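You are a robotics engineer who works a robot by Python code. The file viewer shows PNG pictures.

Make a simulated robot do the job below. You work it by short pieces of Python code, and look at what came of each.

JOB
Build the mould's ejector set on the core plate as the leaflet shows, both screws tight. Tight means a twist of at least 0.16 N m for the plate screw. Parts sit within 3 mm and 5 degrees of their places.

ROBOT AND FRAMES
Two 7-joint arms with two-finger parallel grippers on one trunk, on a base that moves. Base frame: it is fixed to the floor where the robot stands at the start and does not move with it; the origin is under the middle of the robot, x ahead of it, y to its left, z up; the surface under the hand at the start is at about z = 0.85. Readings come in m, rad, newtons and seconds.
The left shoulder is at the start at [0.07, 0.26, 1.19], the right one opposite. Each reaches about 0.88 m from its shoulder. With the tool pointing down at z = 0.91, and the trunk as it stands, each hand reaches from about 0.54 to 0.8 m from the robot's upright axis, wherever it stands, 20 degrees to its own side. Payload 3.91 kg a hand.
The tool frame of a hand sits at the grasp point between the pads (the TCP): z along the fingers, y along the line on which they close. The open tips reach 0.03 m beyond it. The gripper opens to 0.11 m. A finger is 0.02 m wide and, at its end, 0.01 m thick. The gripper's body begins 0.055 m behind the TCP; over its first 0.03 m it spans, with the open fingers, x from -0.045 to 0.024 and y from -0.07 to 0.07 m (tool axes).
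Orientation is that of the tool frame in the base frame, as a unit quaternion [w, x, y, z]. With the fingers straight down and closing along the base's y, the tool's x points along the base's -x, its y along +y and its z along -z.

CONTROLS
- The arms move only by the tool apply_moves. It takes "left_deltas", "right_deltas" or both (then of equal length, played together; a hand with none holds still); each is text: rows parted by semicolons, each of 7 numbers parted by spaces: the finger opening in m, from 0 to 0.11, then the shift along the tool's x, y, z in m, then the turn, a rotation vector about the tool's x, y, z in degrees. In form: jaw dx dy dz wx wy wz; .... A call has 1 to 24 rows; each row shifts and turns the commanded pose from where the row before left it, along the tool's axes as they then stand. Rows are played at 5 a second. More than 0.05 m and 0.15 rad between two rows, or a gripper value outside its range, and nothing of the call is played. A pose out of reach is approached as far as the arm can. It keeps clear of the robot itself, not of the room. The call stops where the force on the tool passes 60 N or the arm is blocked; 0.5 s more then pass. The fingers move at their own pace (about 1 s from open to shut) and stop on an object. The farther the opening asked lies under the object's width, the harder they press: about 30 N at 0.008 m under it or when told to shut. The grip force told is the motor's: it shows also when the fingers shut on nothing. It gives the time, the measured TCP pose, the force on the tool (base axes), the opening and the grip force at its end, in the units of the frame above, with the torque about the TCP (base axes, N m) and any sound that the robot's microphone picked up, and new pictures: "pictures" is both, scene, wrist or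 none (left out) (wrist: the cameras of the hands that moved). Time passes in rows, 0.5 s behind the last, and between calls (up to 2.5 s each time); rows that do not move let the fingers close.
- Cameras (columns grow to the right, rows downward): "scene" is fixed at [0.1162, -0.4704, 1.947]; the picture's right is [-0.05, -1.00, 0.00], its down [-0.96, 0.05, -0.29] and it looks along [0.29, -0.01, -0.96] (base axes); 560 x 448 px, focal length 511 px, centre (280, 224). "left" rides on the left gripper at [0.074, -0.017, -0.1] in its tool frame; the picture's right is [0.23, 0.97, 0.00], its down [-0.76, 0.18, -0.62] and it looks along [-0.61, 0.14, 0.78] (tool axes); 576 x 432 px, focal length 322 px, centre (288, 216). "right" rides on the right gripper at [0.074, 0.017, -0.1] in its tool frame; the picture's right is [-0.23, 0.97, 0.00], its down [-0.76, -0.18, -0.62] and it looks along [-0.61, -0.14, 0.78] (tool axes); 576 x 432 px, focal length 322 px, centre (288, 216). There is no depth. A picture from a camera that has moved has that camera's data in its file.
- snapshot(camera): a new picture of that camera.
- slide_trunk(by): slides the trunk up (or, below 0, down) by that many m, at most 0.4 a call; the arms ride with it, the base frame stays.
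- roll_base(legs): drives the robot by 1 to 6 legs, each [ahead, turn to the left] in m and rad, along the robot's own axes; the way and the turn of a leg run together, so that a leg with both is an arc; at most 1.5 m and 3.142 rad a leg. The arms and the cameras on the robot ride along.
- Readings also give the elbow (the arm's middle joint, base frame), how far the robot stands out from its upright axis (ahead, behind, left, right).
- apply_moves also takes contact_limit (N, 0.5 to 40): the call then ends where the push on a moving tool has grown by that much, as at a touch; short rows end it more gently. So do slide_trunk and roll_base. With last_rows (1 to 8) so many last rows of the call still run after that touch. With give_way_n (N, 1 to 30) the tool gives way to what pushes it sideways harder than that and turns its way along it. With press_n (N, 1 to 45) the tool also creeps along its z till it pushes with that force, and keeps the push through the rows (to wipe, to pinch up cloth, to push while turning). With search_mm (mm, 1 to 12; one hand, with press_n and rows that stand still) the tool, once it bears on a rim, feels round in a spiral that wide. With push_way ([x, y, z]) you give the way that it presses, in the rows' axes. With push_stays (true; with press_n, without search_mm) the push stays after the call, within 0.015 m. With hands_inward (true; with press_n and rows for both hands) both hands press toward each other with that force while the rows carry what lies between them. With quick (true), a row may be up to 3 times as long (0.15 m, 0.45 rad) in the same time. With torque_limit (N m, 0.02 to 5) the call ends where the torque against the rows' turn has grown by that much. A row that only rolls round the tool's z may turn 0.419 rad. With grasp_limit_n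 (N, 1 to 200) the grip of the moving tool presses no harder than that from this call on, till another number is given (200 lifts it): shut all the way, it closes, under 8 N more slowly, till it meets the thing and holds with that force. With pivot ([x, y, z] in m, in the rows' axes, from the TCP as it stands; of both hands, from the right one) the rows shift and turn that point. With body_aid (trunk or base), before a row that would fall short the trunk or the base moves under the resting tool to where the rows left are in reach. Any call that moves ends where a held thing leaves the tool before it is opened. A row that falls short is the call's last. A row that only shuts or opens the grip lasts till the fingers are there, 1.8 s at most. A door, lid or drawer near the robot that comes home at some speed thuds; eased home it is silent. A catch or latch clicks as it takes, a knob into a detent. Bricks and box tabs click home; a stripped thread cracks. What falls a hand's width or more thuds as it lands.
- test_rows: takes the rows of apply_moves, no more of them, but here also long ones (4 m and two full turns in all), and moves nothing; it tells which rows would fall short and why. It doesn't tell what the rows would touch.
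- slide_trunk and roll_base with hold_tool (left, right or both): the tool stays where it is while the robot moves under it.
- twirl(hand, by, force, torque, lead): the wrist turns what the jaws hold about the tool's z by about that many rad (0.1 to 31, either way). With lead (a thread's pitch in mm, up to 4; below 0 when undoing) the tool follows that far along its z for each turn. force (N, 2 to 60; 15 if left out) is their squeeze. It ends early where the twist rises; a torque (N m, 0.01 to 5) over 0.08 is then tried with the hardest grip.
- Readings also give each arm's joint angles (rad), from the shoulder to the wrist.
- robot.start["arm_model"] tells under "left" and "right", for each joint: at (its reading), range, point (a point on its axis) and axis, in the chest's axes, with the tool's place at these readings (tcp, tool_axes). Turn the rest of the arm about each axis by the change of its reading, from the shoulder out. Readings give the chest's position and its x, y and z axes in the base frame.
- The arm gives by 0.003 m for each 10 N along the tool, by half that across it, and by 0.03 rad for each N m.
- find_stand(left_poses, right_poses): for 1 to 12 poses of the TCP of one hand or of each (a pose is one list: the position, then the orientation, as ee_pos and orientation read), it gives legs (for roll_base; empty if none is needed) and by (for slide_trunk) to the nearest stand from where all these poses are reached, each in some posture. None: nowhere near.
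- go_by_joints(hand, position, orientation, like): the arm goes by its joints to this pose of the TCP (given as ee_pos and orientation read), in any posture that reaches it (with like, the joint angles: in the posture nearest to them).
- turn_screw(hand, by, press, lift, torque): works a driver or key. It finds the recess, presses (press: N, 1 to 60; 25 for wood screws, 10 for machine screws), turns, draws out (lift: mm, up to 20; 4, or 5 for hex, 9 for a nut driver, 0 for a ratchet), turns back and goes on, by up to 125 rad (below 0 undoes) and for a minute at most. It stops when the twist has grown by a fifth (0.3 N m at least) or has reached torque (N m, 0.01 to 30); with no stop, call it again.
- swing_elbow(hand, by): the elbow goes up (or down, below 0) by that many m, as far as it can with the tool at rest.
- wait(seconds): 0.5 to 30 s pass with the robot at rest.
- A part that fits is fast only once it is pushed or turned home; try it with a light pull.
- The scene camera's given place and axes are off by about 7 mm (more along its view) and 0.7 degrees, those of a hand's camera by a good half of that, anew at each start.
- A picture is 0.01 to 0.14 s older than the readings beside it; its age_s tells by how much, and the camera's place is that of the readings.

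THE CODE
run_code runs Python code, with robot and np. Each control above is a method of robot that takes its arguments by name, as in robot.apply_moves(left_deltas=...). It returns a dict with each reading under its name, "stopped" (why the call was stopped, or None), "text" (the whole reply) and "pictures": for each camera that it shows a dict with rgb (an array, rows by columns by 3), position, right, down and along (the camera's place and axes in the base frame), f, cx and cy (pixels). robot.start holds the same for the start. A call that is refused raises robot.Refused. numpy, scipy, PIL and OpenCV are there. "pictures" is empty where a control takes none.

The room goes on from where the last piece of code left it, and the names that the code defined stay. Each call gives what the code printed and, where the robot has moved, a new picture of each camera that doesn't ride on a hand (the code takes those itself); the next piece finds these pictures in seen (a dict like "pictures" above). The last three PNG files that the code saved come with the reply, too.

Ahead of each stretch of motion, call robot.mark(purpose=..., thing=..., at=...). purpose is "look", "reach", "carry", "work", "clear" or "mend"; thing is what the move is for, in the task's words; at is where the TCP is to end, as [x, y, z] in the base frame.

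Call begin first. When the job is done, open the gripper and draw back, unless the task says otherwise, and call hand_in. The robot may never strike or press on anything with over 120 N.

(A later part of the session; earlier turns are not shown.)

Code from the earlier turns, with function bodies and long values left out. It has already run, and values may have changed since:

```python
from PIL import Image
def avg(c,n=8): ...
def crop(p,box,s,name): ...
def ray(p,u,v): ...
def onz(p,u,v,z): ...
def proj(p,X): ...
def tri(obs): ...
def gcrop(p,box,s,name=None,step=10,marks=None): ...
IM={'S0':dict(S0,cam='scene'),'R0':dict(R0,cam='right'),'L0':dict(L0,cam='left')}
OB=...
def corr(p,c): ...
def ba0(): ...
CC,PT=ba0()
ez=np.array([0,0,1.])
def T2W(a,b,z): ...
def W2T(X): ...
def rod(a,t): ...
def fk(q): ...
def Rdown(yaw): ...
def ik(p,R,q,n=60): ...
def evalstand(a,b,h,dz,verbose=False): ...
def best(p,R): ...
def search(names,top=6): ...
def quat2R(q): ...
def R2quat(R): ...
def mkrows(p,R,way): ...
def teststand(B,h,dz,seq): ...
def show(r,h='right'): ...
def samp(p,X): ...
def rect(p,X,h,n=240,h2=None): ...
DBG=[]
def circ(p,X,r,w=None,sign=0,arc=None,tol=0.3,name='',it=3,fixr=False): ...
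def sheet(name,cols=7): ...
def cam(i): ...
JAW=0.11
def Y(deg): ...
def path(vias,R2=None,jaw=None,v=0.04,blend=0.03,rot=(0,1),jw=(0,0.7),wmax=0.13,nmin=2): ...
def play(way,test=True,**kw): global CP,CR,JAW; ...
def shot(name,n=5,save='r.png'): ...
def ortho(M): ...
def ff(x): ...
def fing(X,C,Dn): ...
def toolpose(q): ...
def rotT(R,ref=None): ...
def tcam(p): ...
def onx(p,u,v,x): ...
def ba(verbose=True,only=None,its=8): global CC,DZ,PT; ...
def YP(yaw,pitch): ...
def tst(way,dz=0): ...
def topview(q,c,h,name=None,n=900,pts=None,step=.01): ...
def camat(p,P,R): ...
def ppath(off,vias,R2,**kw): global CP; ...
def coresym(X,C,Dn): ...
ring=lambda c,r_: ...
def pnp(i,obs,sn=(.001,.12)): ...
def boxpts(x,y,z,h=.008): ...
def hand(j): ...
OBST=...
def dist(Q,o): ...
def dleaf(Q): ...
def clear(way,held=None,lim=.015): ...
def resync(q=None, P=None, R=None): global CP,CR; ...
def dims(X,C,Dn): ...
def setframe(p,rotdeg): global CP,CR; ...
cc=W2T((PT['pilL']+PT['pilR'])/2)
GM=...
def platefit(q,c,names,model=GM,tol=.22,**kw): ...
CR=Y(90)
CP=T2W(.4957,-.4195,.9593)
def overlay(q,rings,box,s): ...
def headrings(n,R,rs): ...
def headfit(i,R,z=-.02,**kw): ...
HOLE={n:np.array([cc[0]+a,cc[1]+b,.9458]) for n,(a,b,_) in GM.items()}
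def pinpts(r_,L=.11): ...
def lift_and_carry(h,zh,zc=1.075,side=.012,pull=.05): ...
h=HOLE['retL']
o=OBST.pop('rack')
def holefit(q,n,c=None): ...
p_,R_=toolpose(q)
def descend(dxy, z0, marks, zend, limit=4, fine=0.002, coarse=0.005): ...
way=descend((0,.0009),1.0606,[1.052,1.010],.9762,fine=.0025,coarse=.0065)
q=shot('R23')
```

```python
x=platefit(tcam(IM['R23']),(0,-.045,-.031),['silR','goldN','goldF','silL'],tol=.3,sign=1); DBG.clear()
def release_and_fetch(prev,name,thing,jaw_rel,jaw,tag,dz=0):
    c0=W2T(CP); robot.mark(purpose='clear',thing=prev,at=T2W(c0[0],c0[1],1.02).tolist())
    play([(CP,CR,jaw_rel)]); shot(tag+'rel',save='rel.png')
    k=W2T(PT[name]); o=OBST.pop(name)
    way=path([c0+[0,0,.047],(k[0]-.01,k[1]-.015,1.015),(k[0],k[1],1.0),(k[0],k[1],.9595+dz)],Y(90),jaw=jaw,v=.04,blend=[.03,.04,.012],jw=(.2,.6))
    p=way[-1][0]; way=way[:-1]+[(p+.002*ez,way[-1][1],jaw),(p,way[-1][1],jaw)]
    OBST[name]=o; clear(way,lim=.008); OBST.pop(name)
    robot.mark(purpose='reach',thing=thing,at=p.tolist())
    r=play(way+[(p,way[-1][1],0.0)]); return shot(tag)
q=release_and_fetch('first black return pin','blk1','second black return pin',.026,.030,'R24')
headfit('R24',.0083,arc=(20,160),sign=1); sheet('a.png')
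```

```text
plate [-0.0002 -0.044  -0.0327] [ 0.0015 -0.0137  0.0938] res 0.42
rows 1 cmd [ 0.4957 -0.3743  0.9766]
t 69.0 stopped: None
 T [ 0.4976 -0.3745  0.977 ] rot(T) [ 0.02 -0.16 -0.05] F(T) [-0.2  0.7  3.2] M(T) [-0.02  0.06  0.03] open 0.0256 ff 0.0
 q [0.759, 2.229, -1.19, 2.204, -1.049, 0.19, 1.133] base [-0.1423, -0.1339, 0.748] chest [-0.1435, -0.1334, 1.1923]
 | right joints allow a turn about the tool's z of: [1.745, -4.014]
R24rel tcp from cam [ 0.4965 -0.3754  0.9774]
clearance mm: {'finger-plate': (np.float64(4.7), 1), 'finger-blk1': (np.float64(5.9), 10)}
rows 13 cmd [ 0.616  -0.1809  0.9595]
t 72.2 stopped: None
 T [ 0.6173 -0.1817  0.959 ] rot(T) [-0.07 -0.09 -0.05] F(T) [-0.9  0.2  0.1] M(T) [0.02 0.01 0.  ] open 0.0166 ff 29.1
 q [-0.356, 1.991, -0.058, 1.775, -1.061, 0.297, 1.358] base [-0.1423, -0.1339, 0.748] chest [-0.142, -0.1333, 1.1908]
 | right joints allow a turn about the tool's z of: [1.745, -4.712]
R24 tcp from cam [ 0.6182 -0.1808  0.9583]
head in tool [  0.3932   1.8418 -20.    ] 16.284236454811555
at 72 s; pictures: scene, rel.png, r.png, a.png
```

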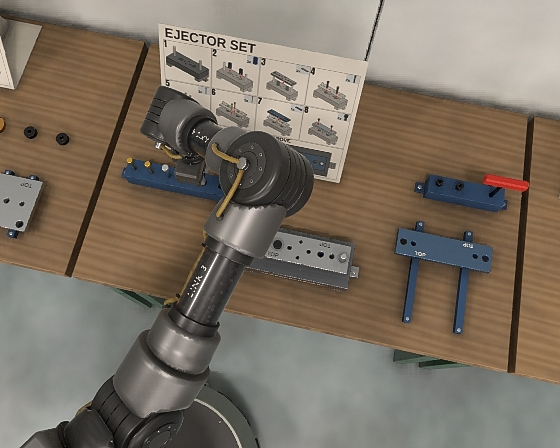

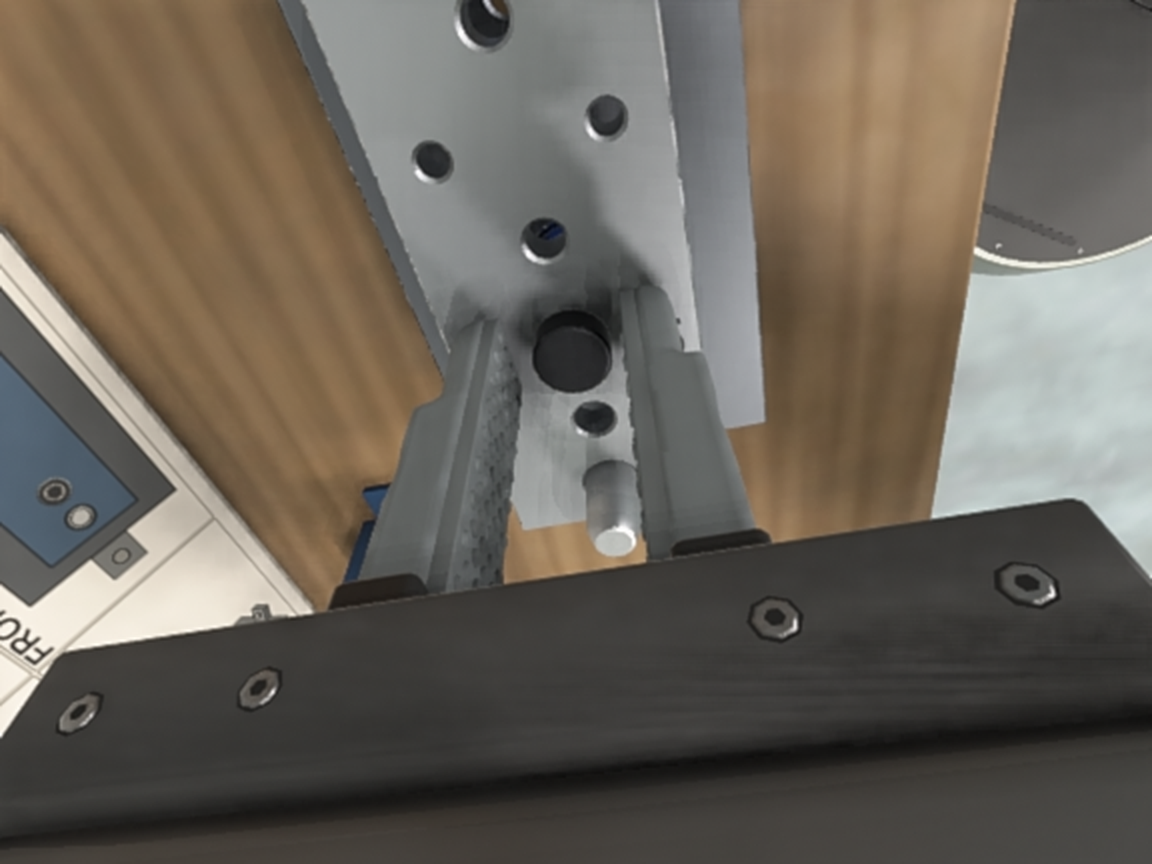

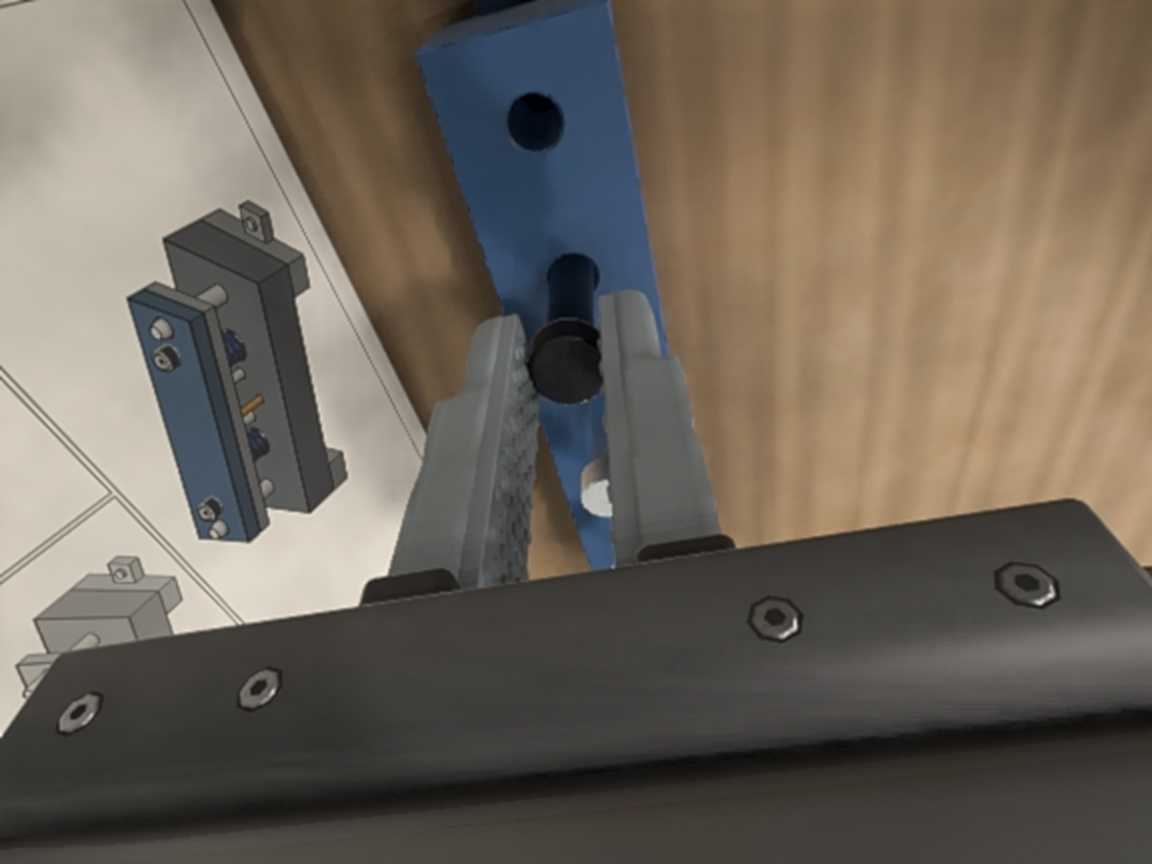

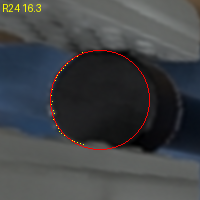

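```python
OBST['hL']=('c',*HOLE['retL'][:2],.0088,.954)
def carry_pin(hn,thing,tag,rs,zh=1.059):
    h=HOLE[hn]; robot.mark(purpose='carry',thing=thing,at=T2W(h[0],h[1],.976).tolist())
    way=lift_and_carry(h,zh); o=OBST.pop('rack'); clear(way,(.017,pinpts(rs,.107)),lim=.01); OBST['rack']=o
    r=play(way); return shot(tag)
def check_pin(q,hn,names,rs,rh,head=(-.0007,.0205),L=.106):
    ds=[]
    for n in names:
        X,r_,uv=holefit(q,n); ds.append(W2T(X)-HOLE[n]); print(n,ds[-1][:2]*1e3,round(r_*2e3,1))
    sheet('a.png'); d=np.median(ds,0); p_,R_=toolpose(q); tip=p_+R_@[head[0],0,L]; print('tool',W2T(p_),rotT(R_),'hole - nominal tip (mm)',(HOLE[hn]+d-W2T(tip))*1e3)
    im=overlay(q,[(tip,rs,'lime'),(T2W(*(HOLE[hn]+d)),rs+.0003,'cyan'),(p_+R_@[head[0],0,head[1]],rh,'yellow')],(255,85,315,205),10)
    im2=Image.new('RGB',(1400,1200)); im2.paste(im,(0,0)); im2.paste(gcrop(q,(266,88,306,128),20),(600,0)); im2.save('b.png'); return p_,R_,d
q=carry_pin('retR','second black return pin','R25',.006)
```

```text
clearance mm: {'held-table': (np.float64(4.8), 1), 'held-plate': (np.float64(7.2), 19)}
rows 19 cmd [ 0.4957 -0.4652  1.059 ]
t 76.5 stopped: None
 T [ 0.4962 -0.464   1.0581] rot(T) [-0.07 -0.09 -0.05] F(T) [-0.6 -0.7 -0.3] M(T) [-0.01 -0.02  0.01] open 0.0165 ff 30.3
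 q [0.798, 2.452, -1.19, 2.021, -1.154, 0.433, 0.785] base [-0.1423, -0.1339, 0.748] chest [-0.144, -0.134, 1.1923]
 | right joints allow a turn about the tool's z of: [2.269, -3.84]
R25 tcp from cam [ 0.4979 -0.4656  1.0573]
at 77 s; pictures: scene, r.png
```

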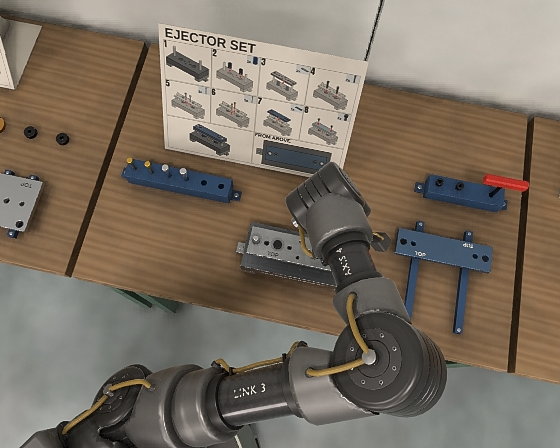

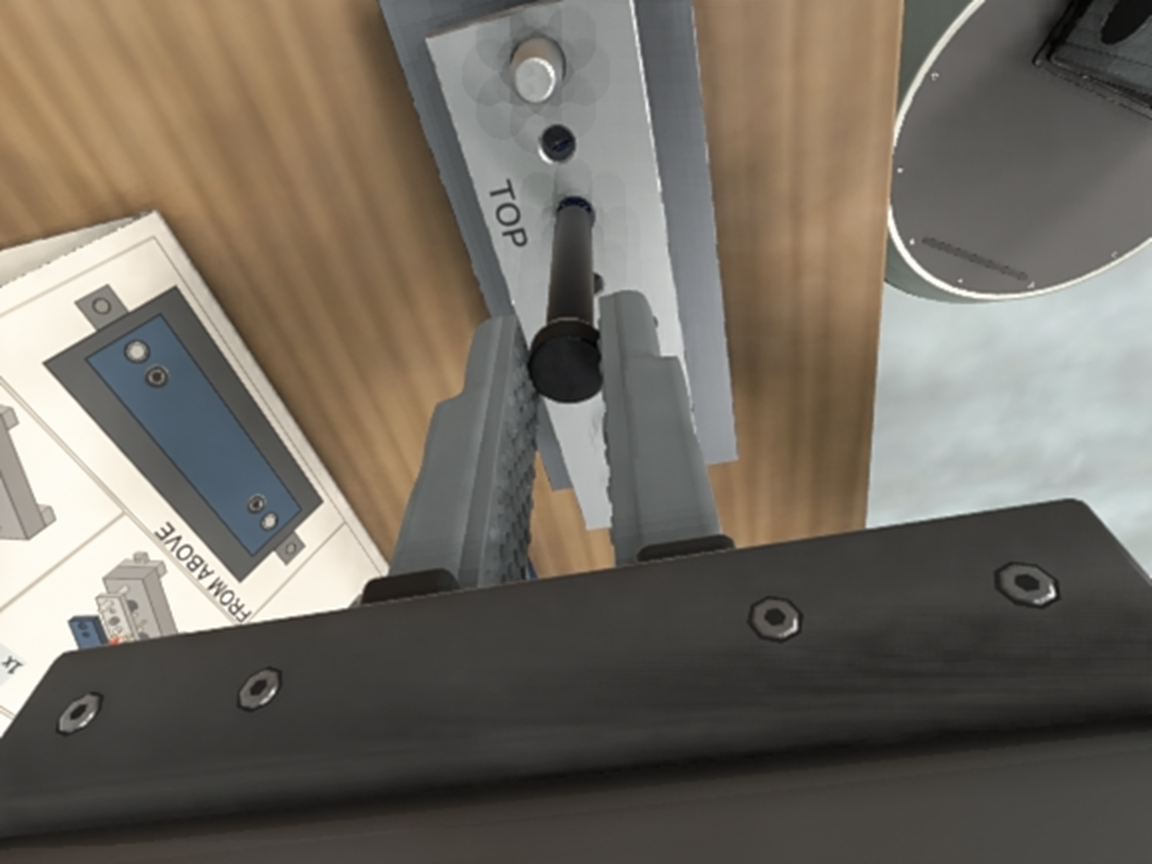

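```python
GM['scrR']=(0,-.068,.0055); GM['scrL']=(0,.068,.0055)
HOLE={n:np.array([cc[0]+a,cc[1]+b,.9455]) for n,(a,b,_) in GM.items()}
p_,R_,d=check_pin(q,'retR',['scrR'],.0058,.0085,head=(-.001,.0195),L=.105)
im=Image.new('RGB',(1600,800)); im.paste(gcrop(IM['R22'],(266,88,306,128),20),(0,0)); im.paste(gcrop(IM['R25'],(266,88,306,128),20),(800,0)); im.save('c.png')
```

```text
scrR [0.2809 1.289 ] 10.5
tool [ 0.4977 -0.4655  1.0574] [-0.01  0.04 -0.1 ] hole - nominal tip (mm) [-1.6502  0.5747 -6.8685]
at 77 s; pictures: a.png, b.png, c.png
```

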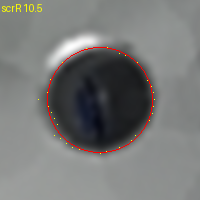

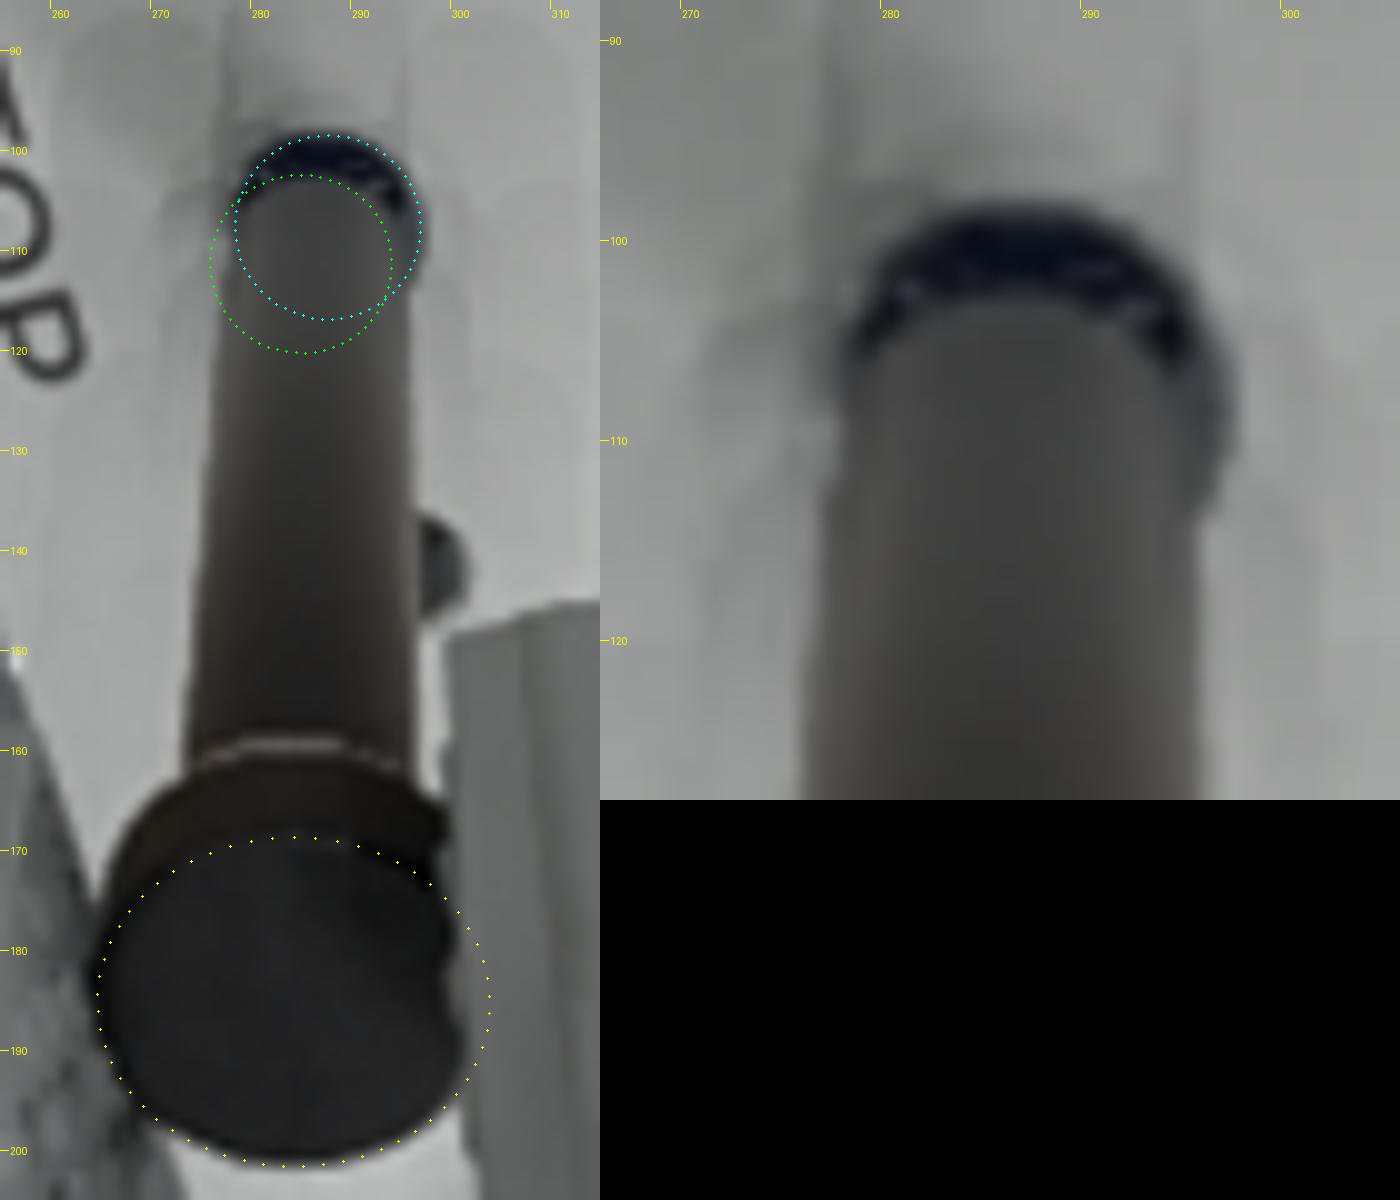

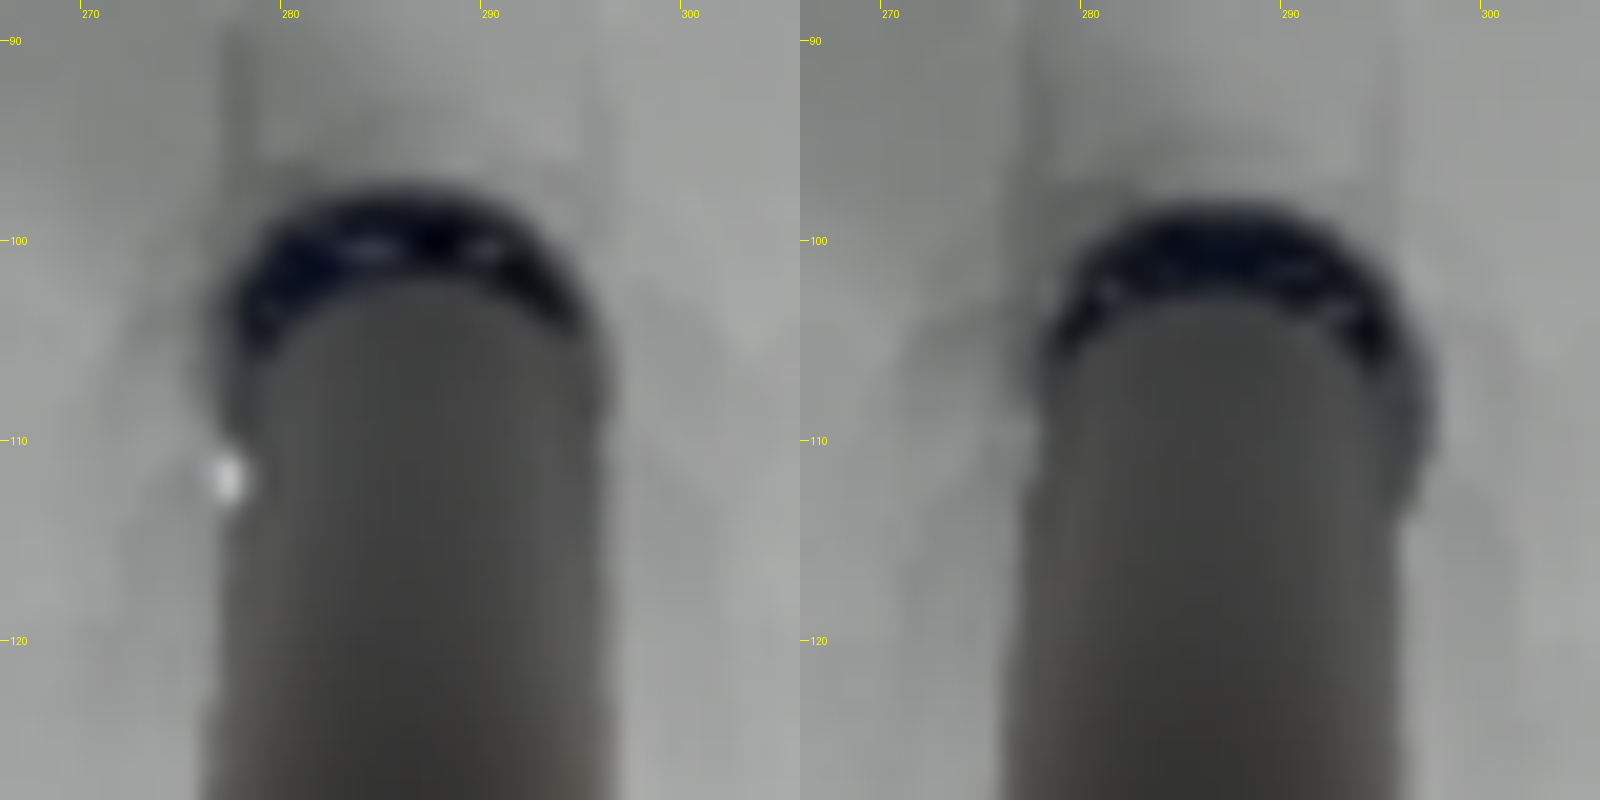

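```python
way=descend((-.0005,.0005),1.0578,[1.051,1.009],.9762,fine=.0025,coarse=.0065); print(len(way))
r=play(way,contact_limit=4); q=shot('R26')
```

```text
19
  (commanded pose taken from the reading)
rows 19 cmd [ 0.4972 -0.4654  0.9854]
t 81.2 stopped: stopped in row 18 (right hand): the force on the tool changed by as much as was asked; the commanded pose now lies on the row's line, as far along as the tool got
 T [ 0.4972 -0.4654  0.9854] rot(T) [-0.07 -0.09 -0.05] F(T) [-0.8 -1.  -0.6] M(T) [0.01 0.03 0.03] open 0.0165 ff 30.3
 q [0.89, 2.353, -1.386, 2.042, -1.068, 0.264, 0.812] base [-0.1423, -0.1339, 0.748] chest [-0.1443, -0.1339, 1.1923]
 | right joints allow a turn about the tool's z of: [2.094, -3.84]
 | stopped in row 18 (right hand): the force on the tool changed by as much as was asked; the commanded pose now lies on the row's line, as far along as the tool got
R26 tcp from cam [ 0.4965 -0.4642  0.984 ]
at 81 s; pictures: scene, r.png
```

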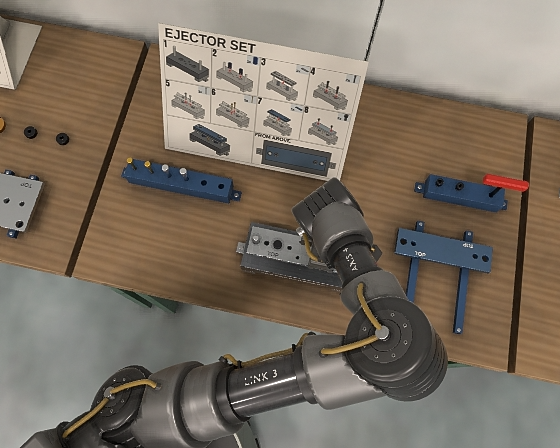

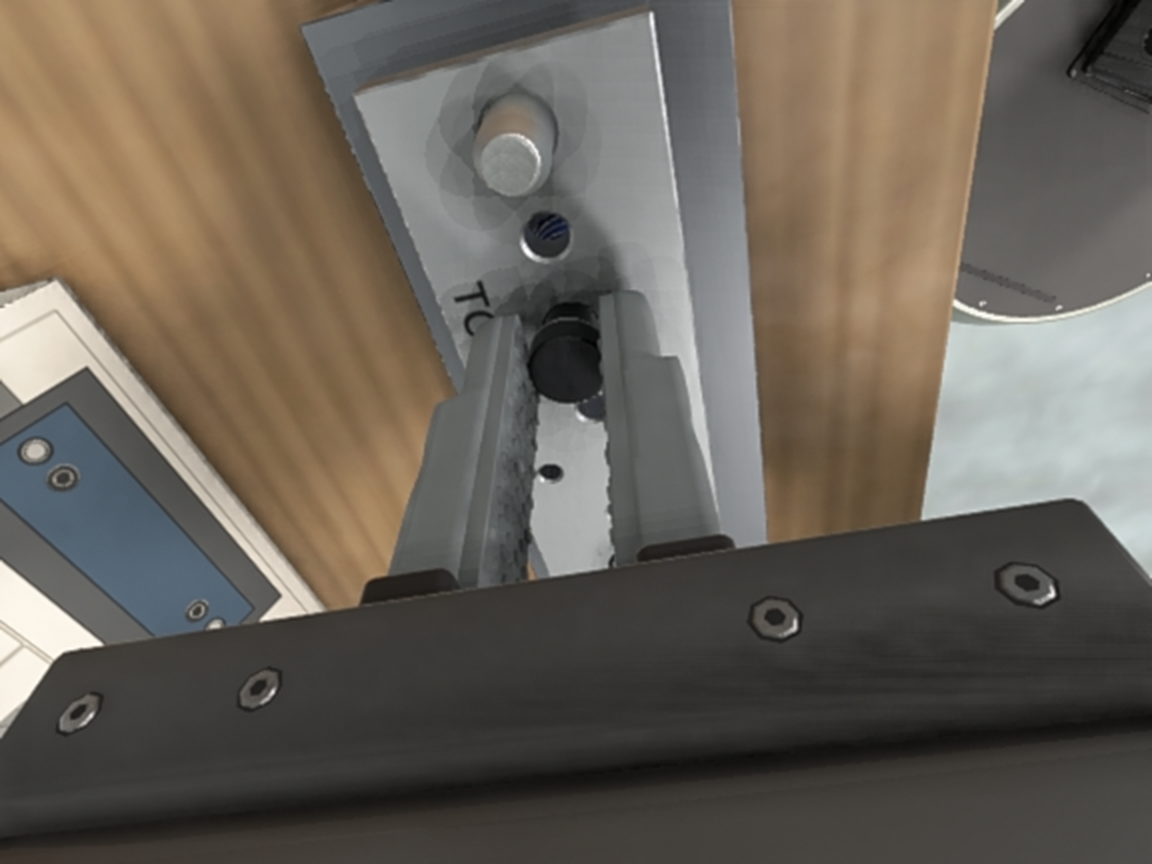

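```python
CR=Y(90); CP=T2W(.4962,-.4648,.9847)
way=descend((0,0),.9847,[.98],.9762,fine=.0025); r=play(way,contact_limit=7); q=shot('R27')
```

```text
rows 4 cmd [ 0.4962 -0.4648  0.9762]
t 82.2 stopped: None
 T [ 0.4965 -0.4637  0.9779] rot(T) [-0.07 -0.09 -0.05] F(T) [-1.6 -0.7  1.1] M(T) [ 0.06  0.05 -0.02] open 0.0166 ff 29.8
 q [0.901, 2.342, -1.41, 2.04, -1.056, 0.246, 0.812] base [-0.1423, -0.1339, 0.748] chest [-0.1444, -0.1338, 1.1923]
 | right joints allow a turn about the tool's z of: [2.094, -3.84]
R27 tcp from cam [ 0.4957 -0.4663  0.9761]
at 82 s; pictures: scene, r.png
```

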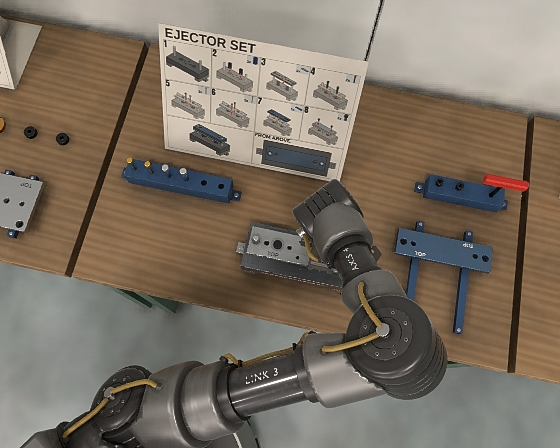

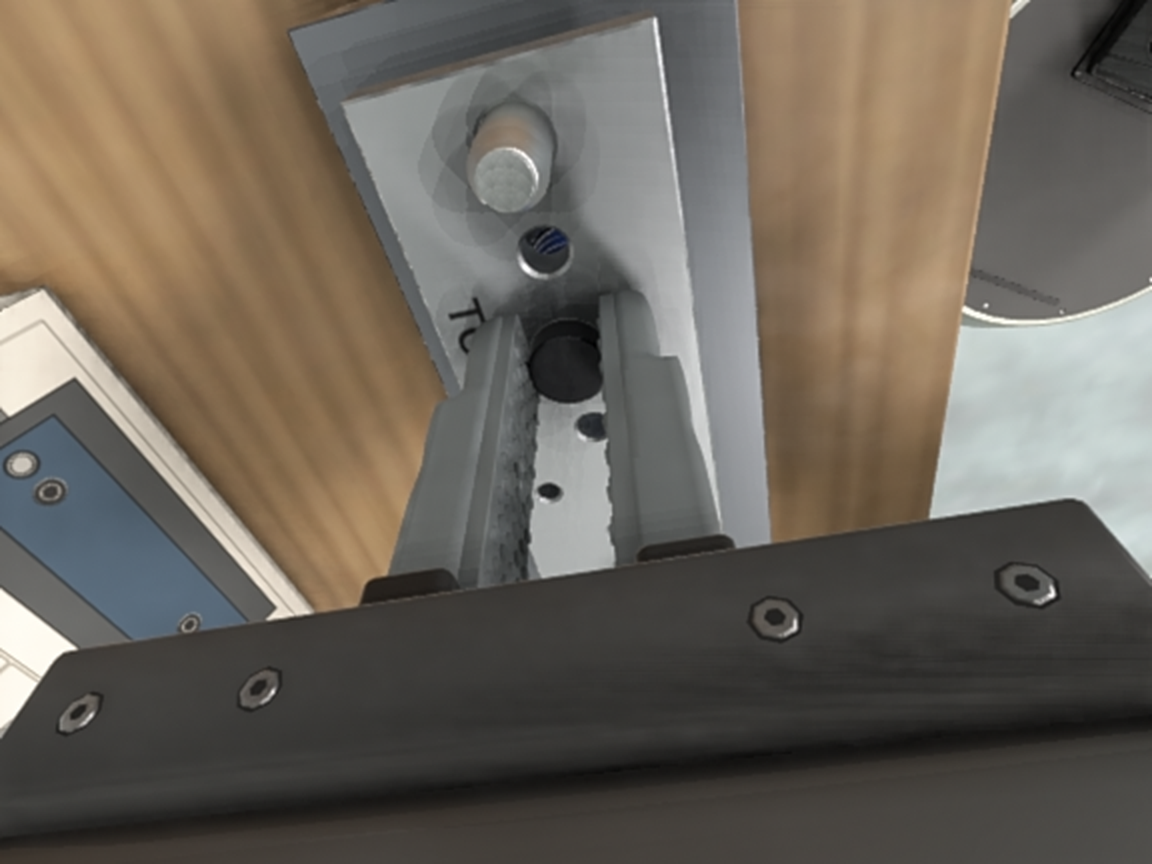

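```python
q=release_and_fetch('second black return pin','sil2','first silver ejector pin',.026,.026,'R28')
OBST['hR']=('c',*HOLE['retR'][:2],.0088,.954)
headfit('R28',.0068,arc=(20,160),sign=-1); sheet('a.png')
```

```text
rows 1 cmd [ 0.4962 -0.4648  0.9762]
t 82.7 stopped: None
 T [ 0.4967 -0.4637  0.9779] rot(T) [-0.09  0.07 -0.05] F(T) [-0.  -0.7  4.2] M(T) [-0.05  0.09 -0.01] open 0.0257 ff 0.0
 q [0.899, 2.342, -1.41, 2.04, -1.056, 0.246, 0.812] base [-0.1423, -0.1339, 0.748] chest [-0.1443, -0.1337, 1.1923]
 | right joints allow a turn about the tool's z of: [2.094, -3.84]
R28rel tcp from cam [ 0.4956 -0.4663  0.9761]
clearance mm: {'finger-plate': (np.float64(4.8), 1), 'finger-sil2': (np.float64(3.9), 12)}
rows 15 cmd [ 0.6161 -0.1412  0.9595]
t 86.4 stopped: None
 T [ 0.6157 -0.1407  0.9605] rot(T) [-0.09  0.07 -0.05] F(T) [-0.9  0.5  0.3] M(T) [0.   0.03 0.01] open 0.0124 ff 29.8
 q [-0.531, 2.053, 0.094, 1.756, -1.019, 0.319, 1.44] base [-0.1423, -0.1339, 0.748] chest [-0.1438, -0.134, 1.1926]
 | right joints allow a turn about the tool's z of: [1.571, -4.712]
R28 tcp from cam [ 0.6166 -0.1419  0.9592]
head in tool [ -0.1845   0.404  -20.    ] 15.233625734918043
at 86 s; pictures: scene, rel.png, r.png, a.png
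```

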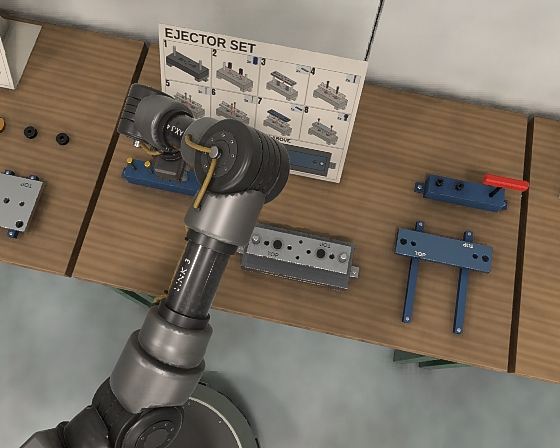

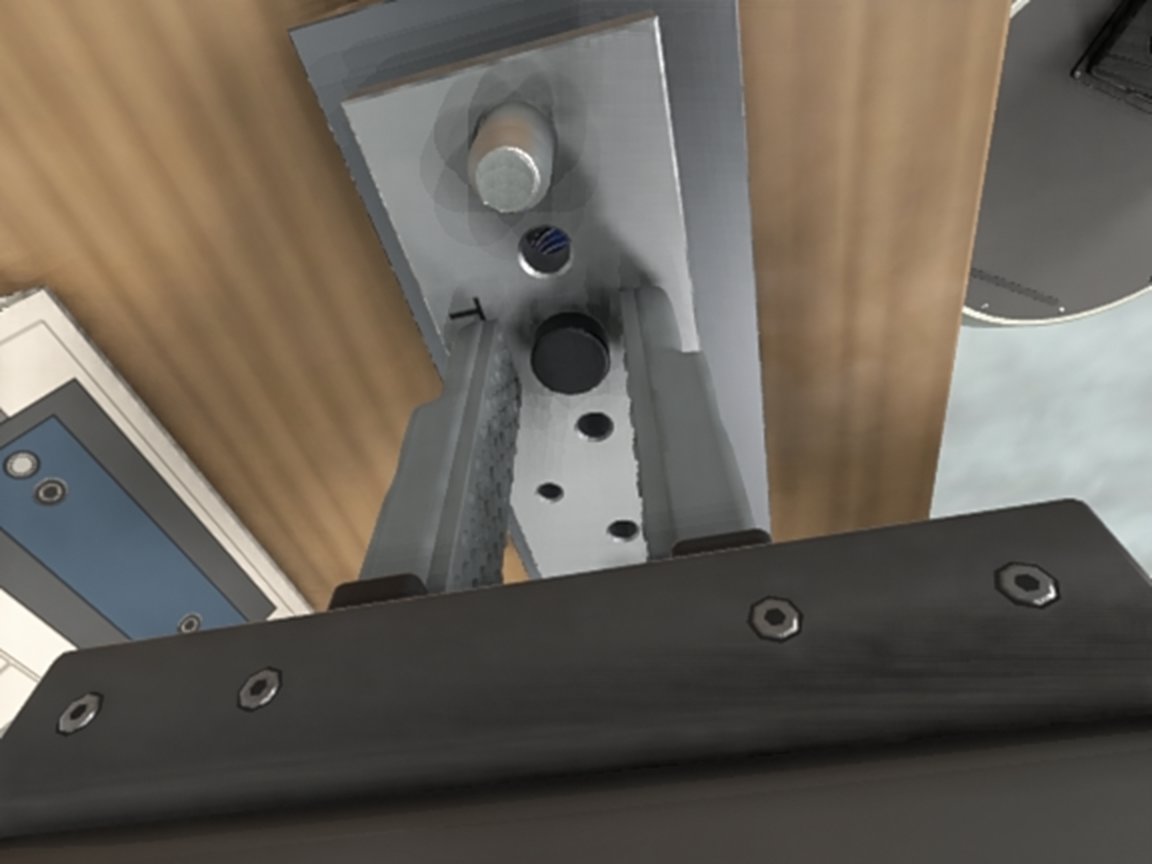

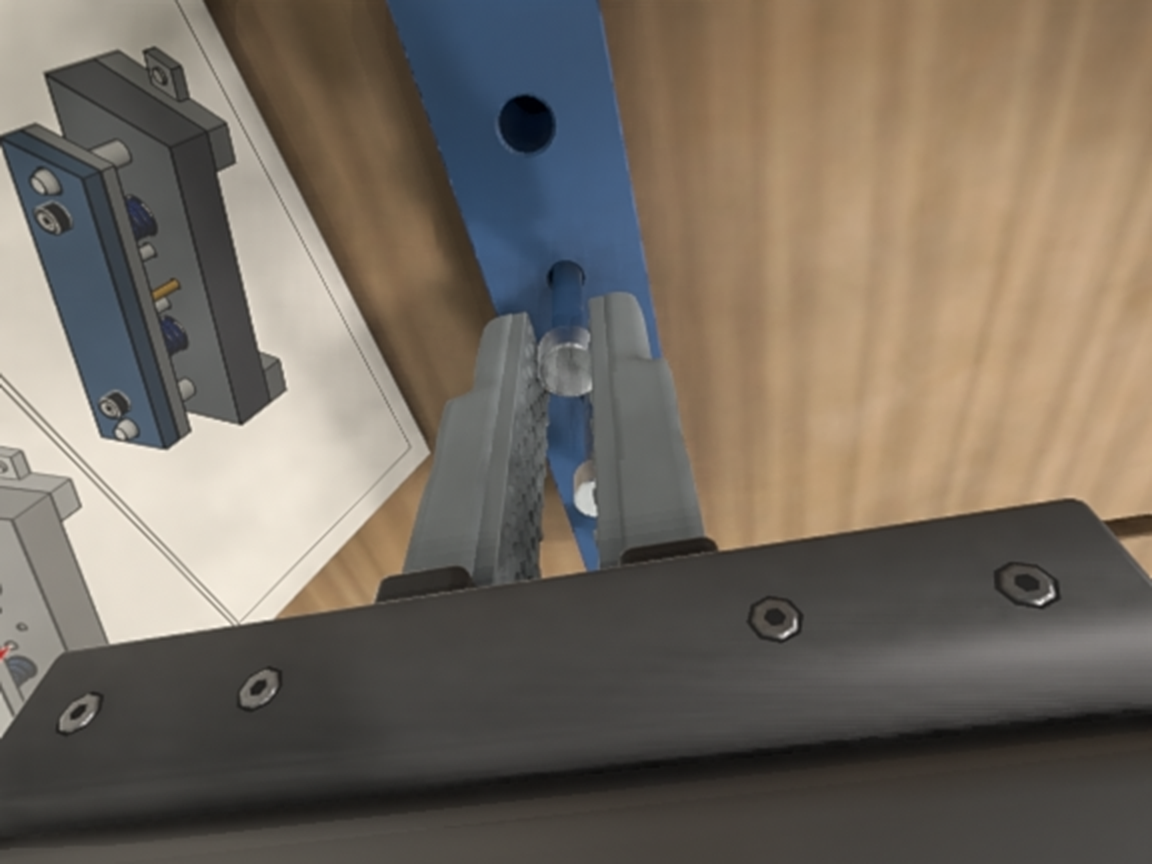

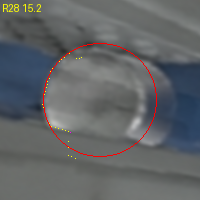

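```python
q=carry_pin('silL','first silver ejector pin','R29',.004)
p_,R_,d=check_pin(q,'silL',['silR'],.0038,.007,head=(-.0003,.0203),L=.106)
```

```text
clearance mm: {'held-table': (np.float64(4.8), 1), 'held-plate': (np.float64(7.2), 18)}
rows 18 cmd [ 0.4957 -0.4002  1.059 ]
t 90.5 stopped: None
 T [ 0.4955 -0.4007  1.0601] rot(T) [ 0.    0.   -0.05] F(T) [-0.1 -0.8 -0.2] M(T) [0.03 0.01 0.01] open 0.0124 ff 30.1
 q [0.738, 2.389, -1.03, 2.15, -1.159, 0.417, 1.025] base [-0.1423, -0.1339, 0.748] chest [-0.1441, -0.1339, 1.1922]
 | right joints allow a turn about the tool's z of: [1.92, -4.014]
R29 tcp from cam [ 0.4955 -0.4003  1.0595]
silR [-0.7765  1.3177] 9.0
tool [ 0.4952 -0.4003  1.0595] [ 0.03  0.2  -0.04] hole - nominal tip (mm) [ 0.1643  1.0111 -7.9786]
at 91 s; pictures: scene, r.png, a.png, b.png
```

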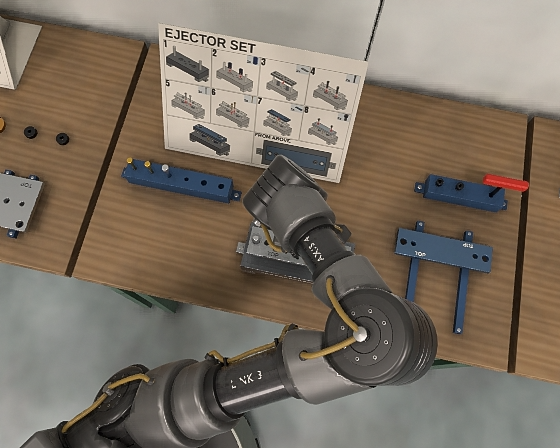

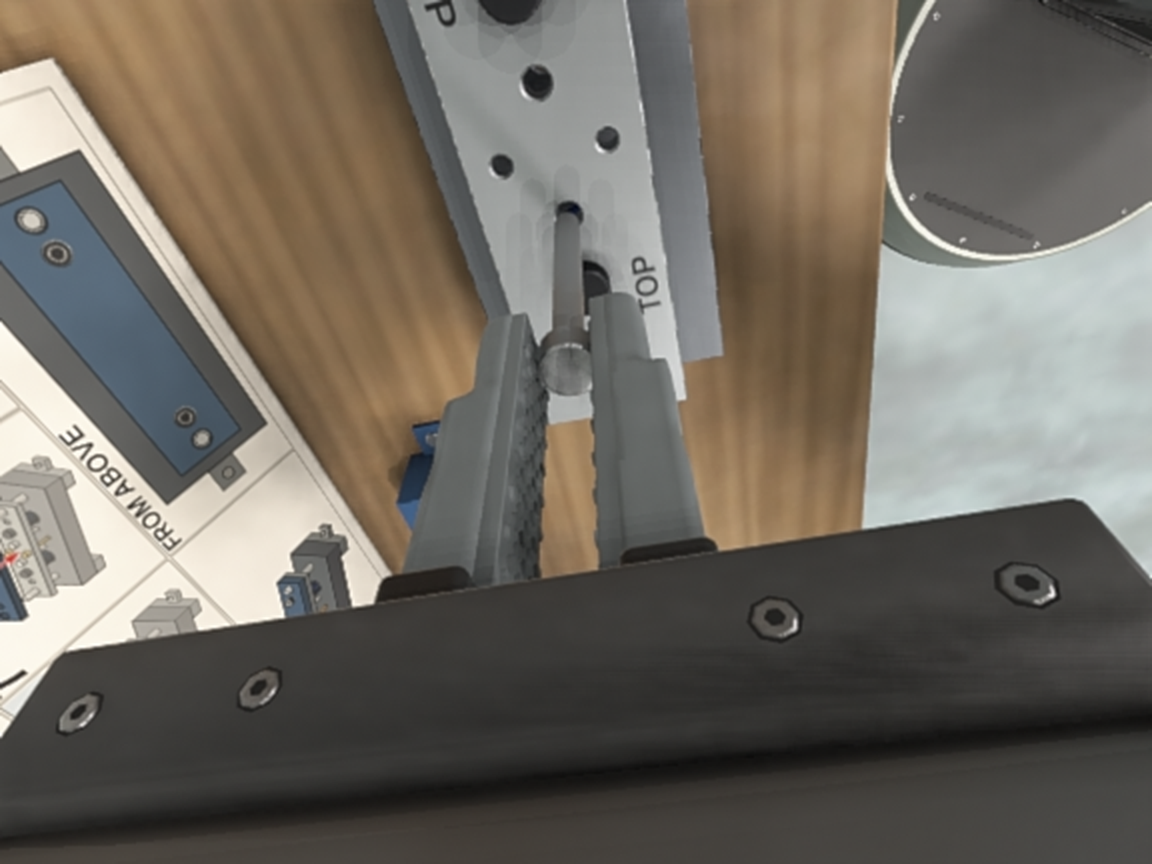

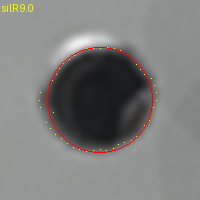

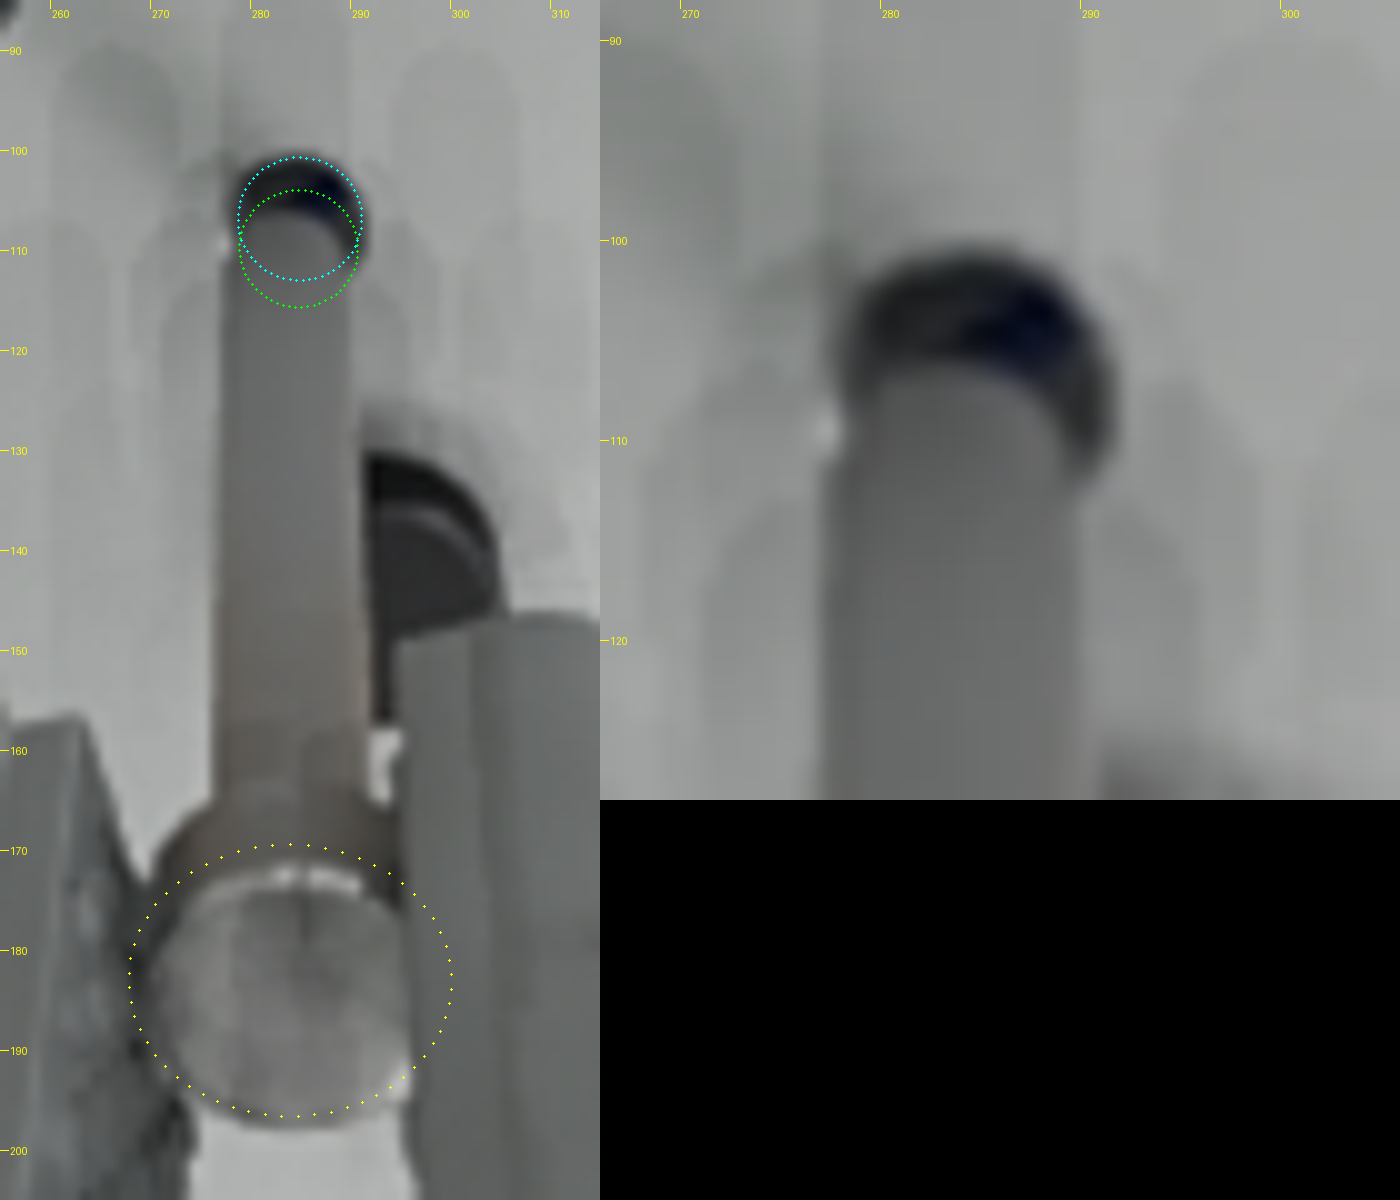

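```python
way=descend((-.0008,0),1.0597,[1.051,1.009],.9765,fine=.0025,coarse=.0065); print(len(way))
r=play(way,contact_limit=6); q=shot('R30')
```

```text
19
rows 19 cmd [ 0.4949 -0.4002  0.9758]
t 95.2 stopped: None
 T [ 0.4957 -0.4005  0.9792] rot(T) [ 0.    0.   -0.05] F(T) [0.6 0.2 2.2] M(T) [-0.03  0.05  0.03] open 0.0124 ff 30.2
 q [0.815, 2.264, -1.264, 2.166, -1.059, 0.206, 1.042] base [-0.1423, -0.1339, 0.748] chest [-0.1444, -0.1339, 1.1923]
 | right joints allow a turn about the tool's z of: [1.92, -4.014]
R30 tcp from cam [ 0.4955 -0.4008  0.9772]
at 95 s; pictures: scene, r.png
```

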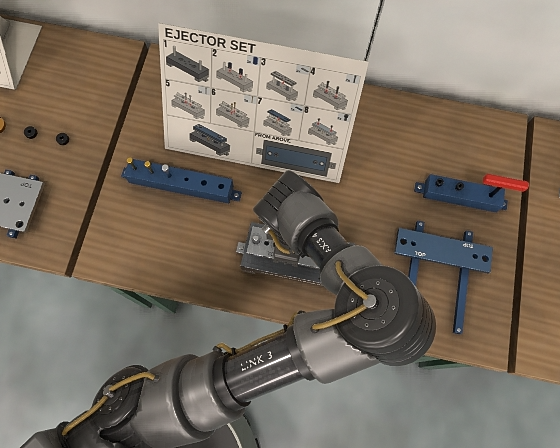

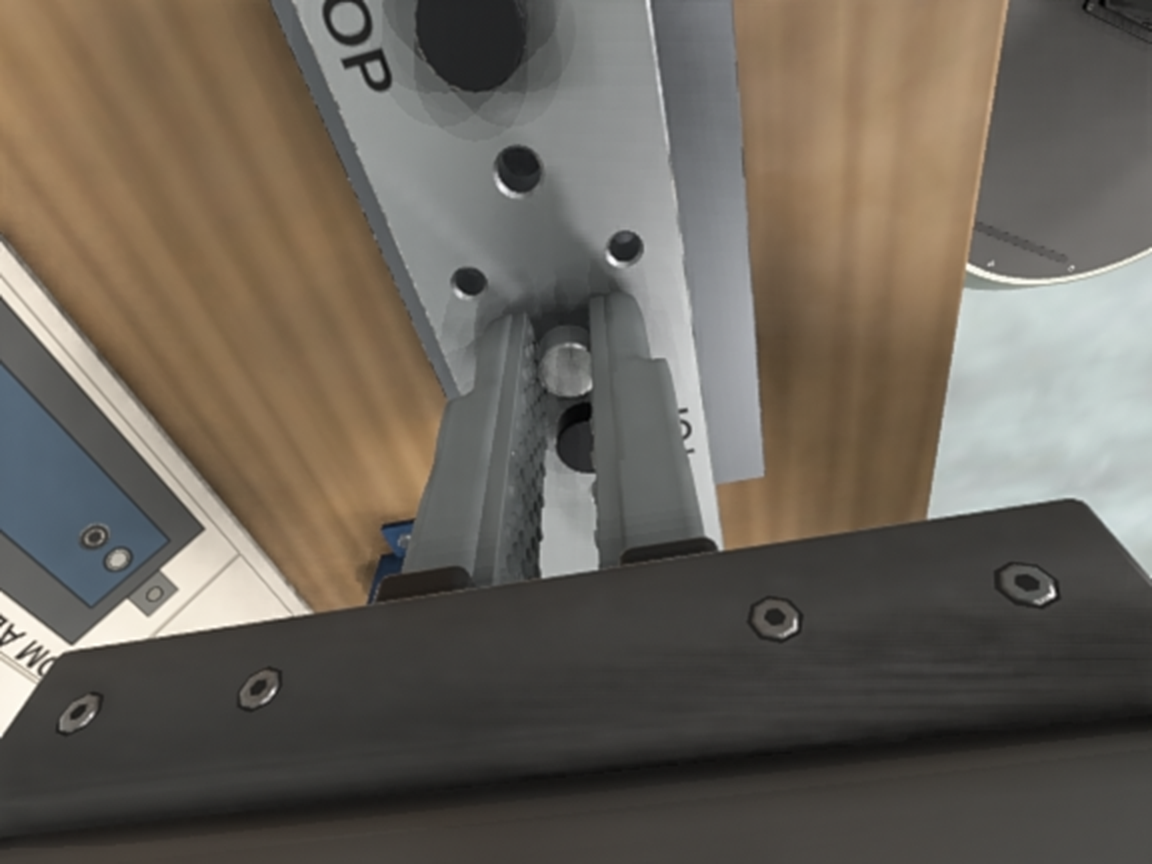

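```python
def release_and_fetch(prev,name,thing,jaw_rel,jaw,tag,dz=0,up=0,**kw):
    c0=W2T(CP); robot.mark(purpose='clear',thing=prev,at=T2W(c0[0],c0[1],1.02).tolist())
    play([(CP+up*ez,CR,jaw_rel)]*(2 if up else 1)); shot(tag+'rel',save='rel.png')
    k=W2T(PT[name]); o=OBST.pop(name)
    way=path([c0+[0,0,.047],(k[0]-.01,k[1]-.015,1.015),(k[0],k[1],1.0),(k[0],k[1],.9595+dz)],Y(90),jaw=jaw,v=.04,blend=[.03,.04,.012],jw=(.2,.6))
    p=way[-1][0]; way=way[:-1]+[(p+.002*ez,way[-1][1],jaw),(p,way[-1][1],jaw)]
    OBST[name]=o; clear(way,lim=.008); OBST.pop(name)
    robot.mark(purpose='reach',thing=thing,at=p.tolist())
    r=play(way+[(p,way[-1][1],0.0)],**kw); return shot(tag)
q=release_and_fetch('first silver ejector pin','sil1','second silver ejector pin',.021,.026,'R31',dz=.0005,up=.0012)
OBST['sL']=('c',*HOLE['silL'][:2],.007,.954)
```

```text
rows 2 cmd [ 0.4949 -0.4002  0.977 ]
t 95.7 stopped: None
 T [ 0.4955 -0.4003  0.978 ] rot(T) [ 0.18 -0.14  0.2 ] F(T) [-0.6  1.5  1.4] M(T) [0.03 0.01 0.02] open 0.0207 ff 0.3
 q [0.817, 2.267, -1.265, 2.173, -1.056, 0.202, 1.04] base [-0.1423, -0.1339, 0.748] chest [-0.1441, -0.1339, 1.1922]
 | right joints allow a turn about the tool's z of: [1.92, -4.014]
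R31rel tcp from cam [ 0.495  -0.401   0.9772]
clearance mm: {'finger-plate': (np.float64(5.3), 1), 'finger-sil1': (np.float64(3.9), 12)}
rows 15 cmd [ 0.6163 -0.1013  0.96  ]
t 99.3 stopped: None
 T [ 0.6161 -0.1015  0.9613] rot(T) [ 0.18 -0.14  0.2 ] F(T) [-1.  -0.3 -0.9] M(T) [-0.01 -0.01  0.01] open 0.0125 ff 30.1
 q [-0.66, 2.147, 0.175, 1.716, -0.948, 0.36, 1.513] base [-0.1423, -0.134, 0.748] chest [-0.1438, -0.1339, 1.1924]
 | right joints allow a turn about the tool's z of: [1.571, -4.712]
R31 tcp from cam [ 0.6161 -0.1024  0.9598]
at 99 s; pictures: scene, rel.png, r.png
```

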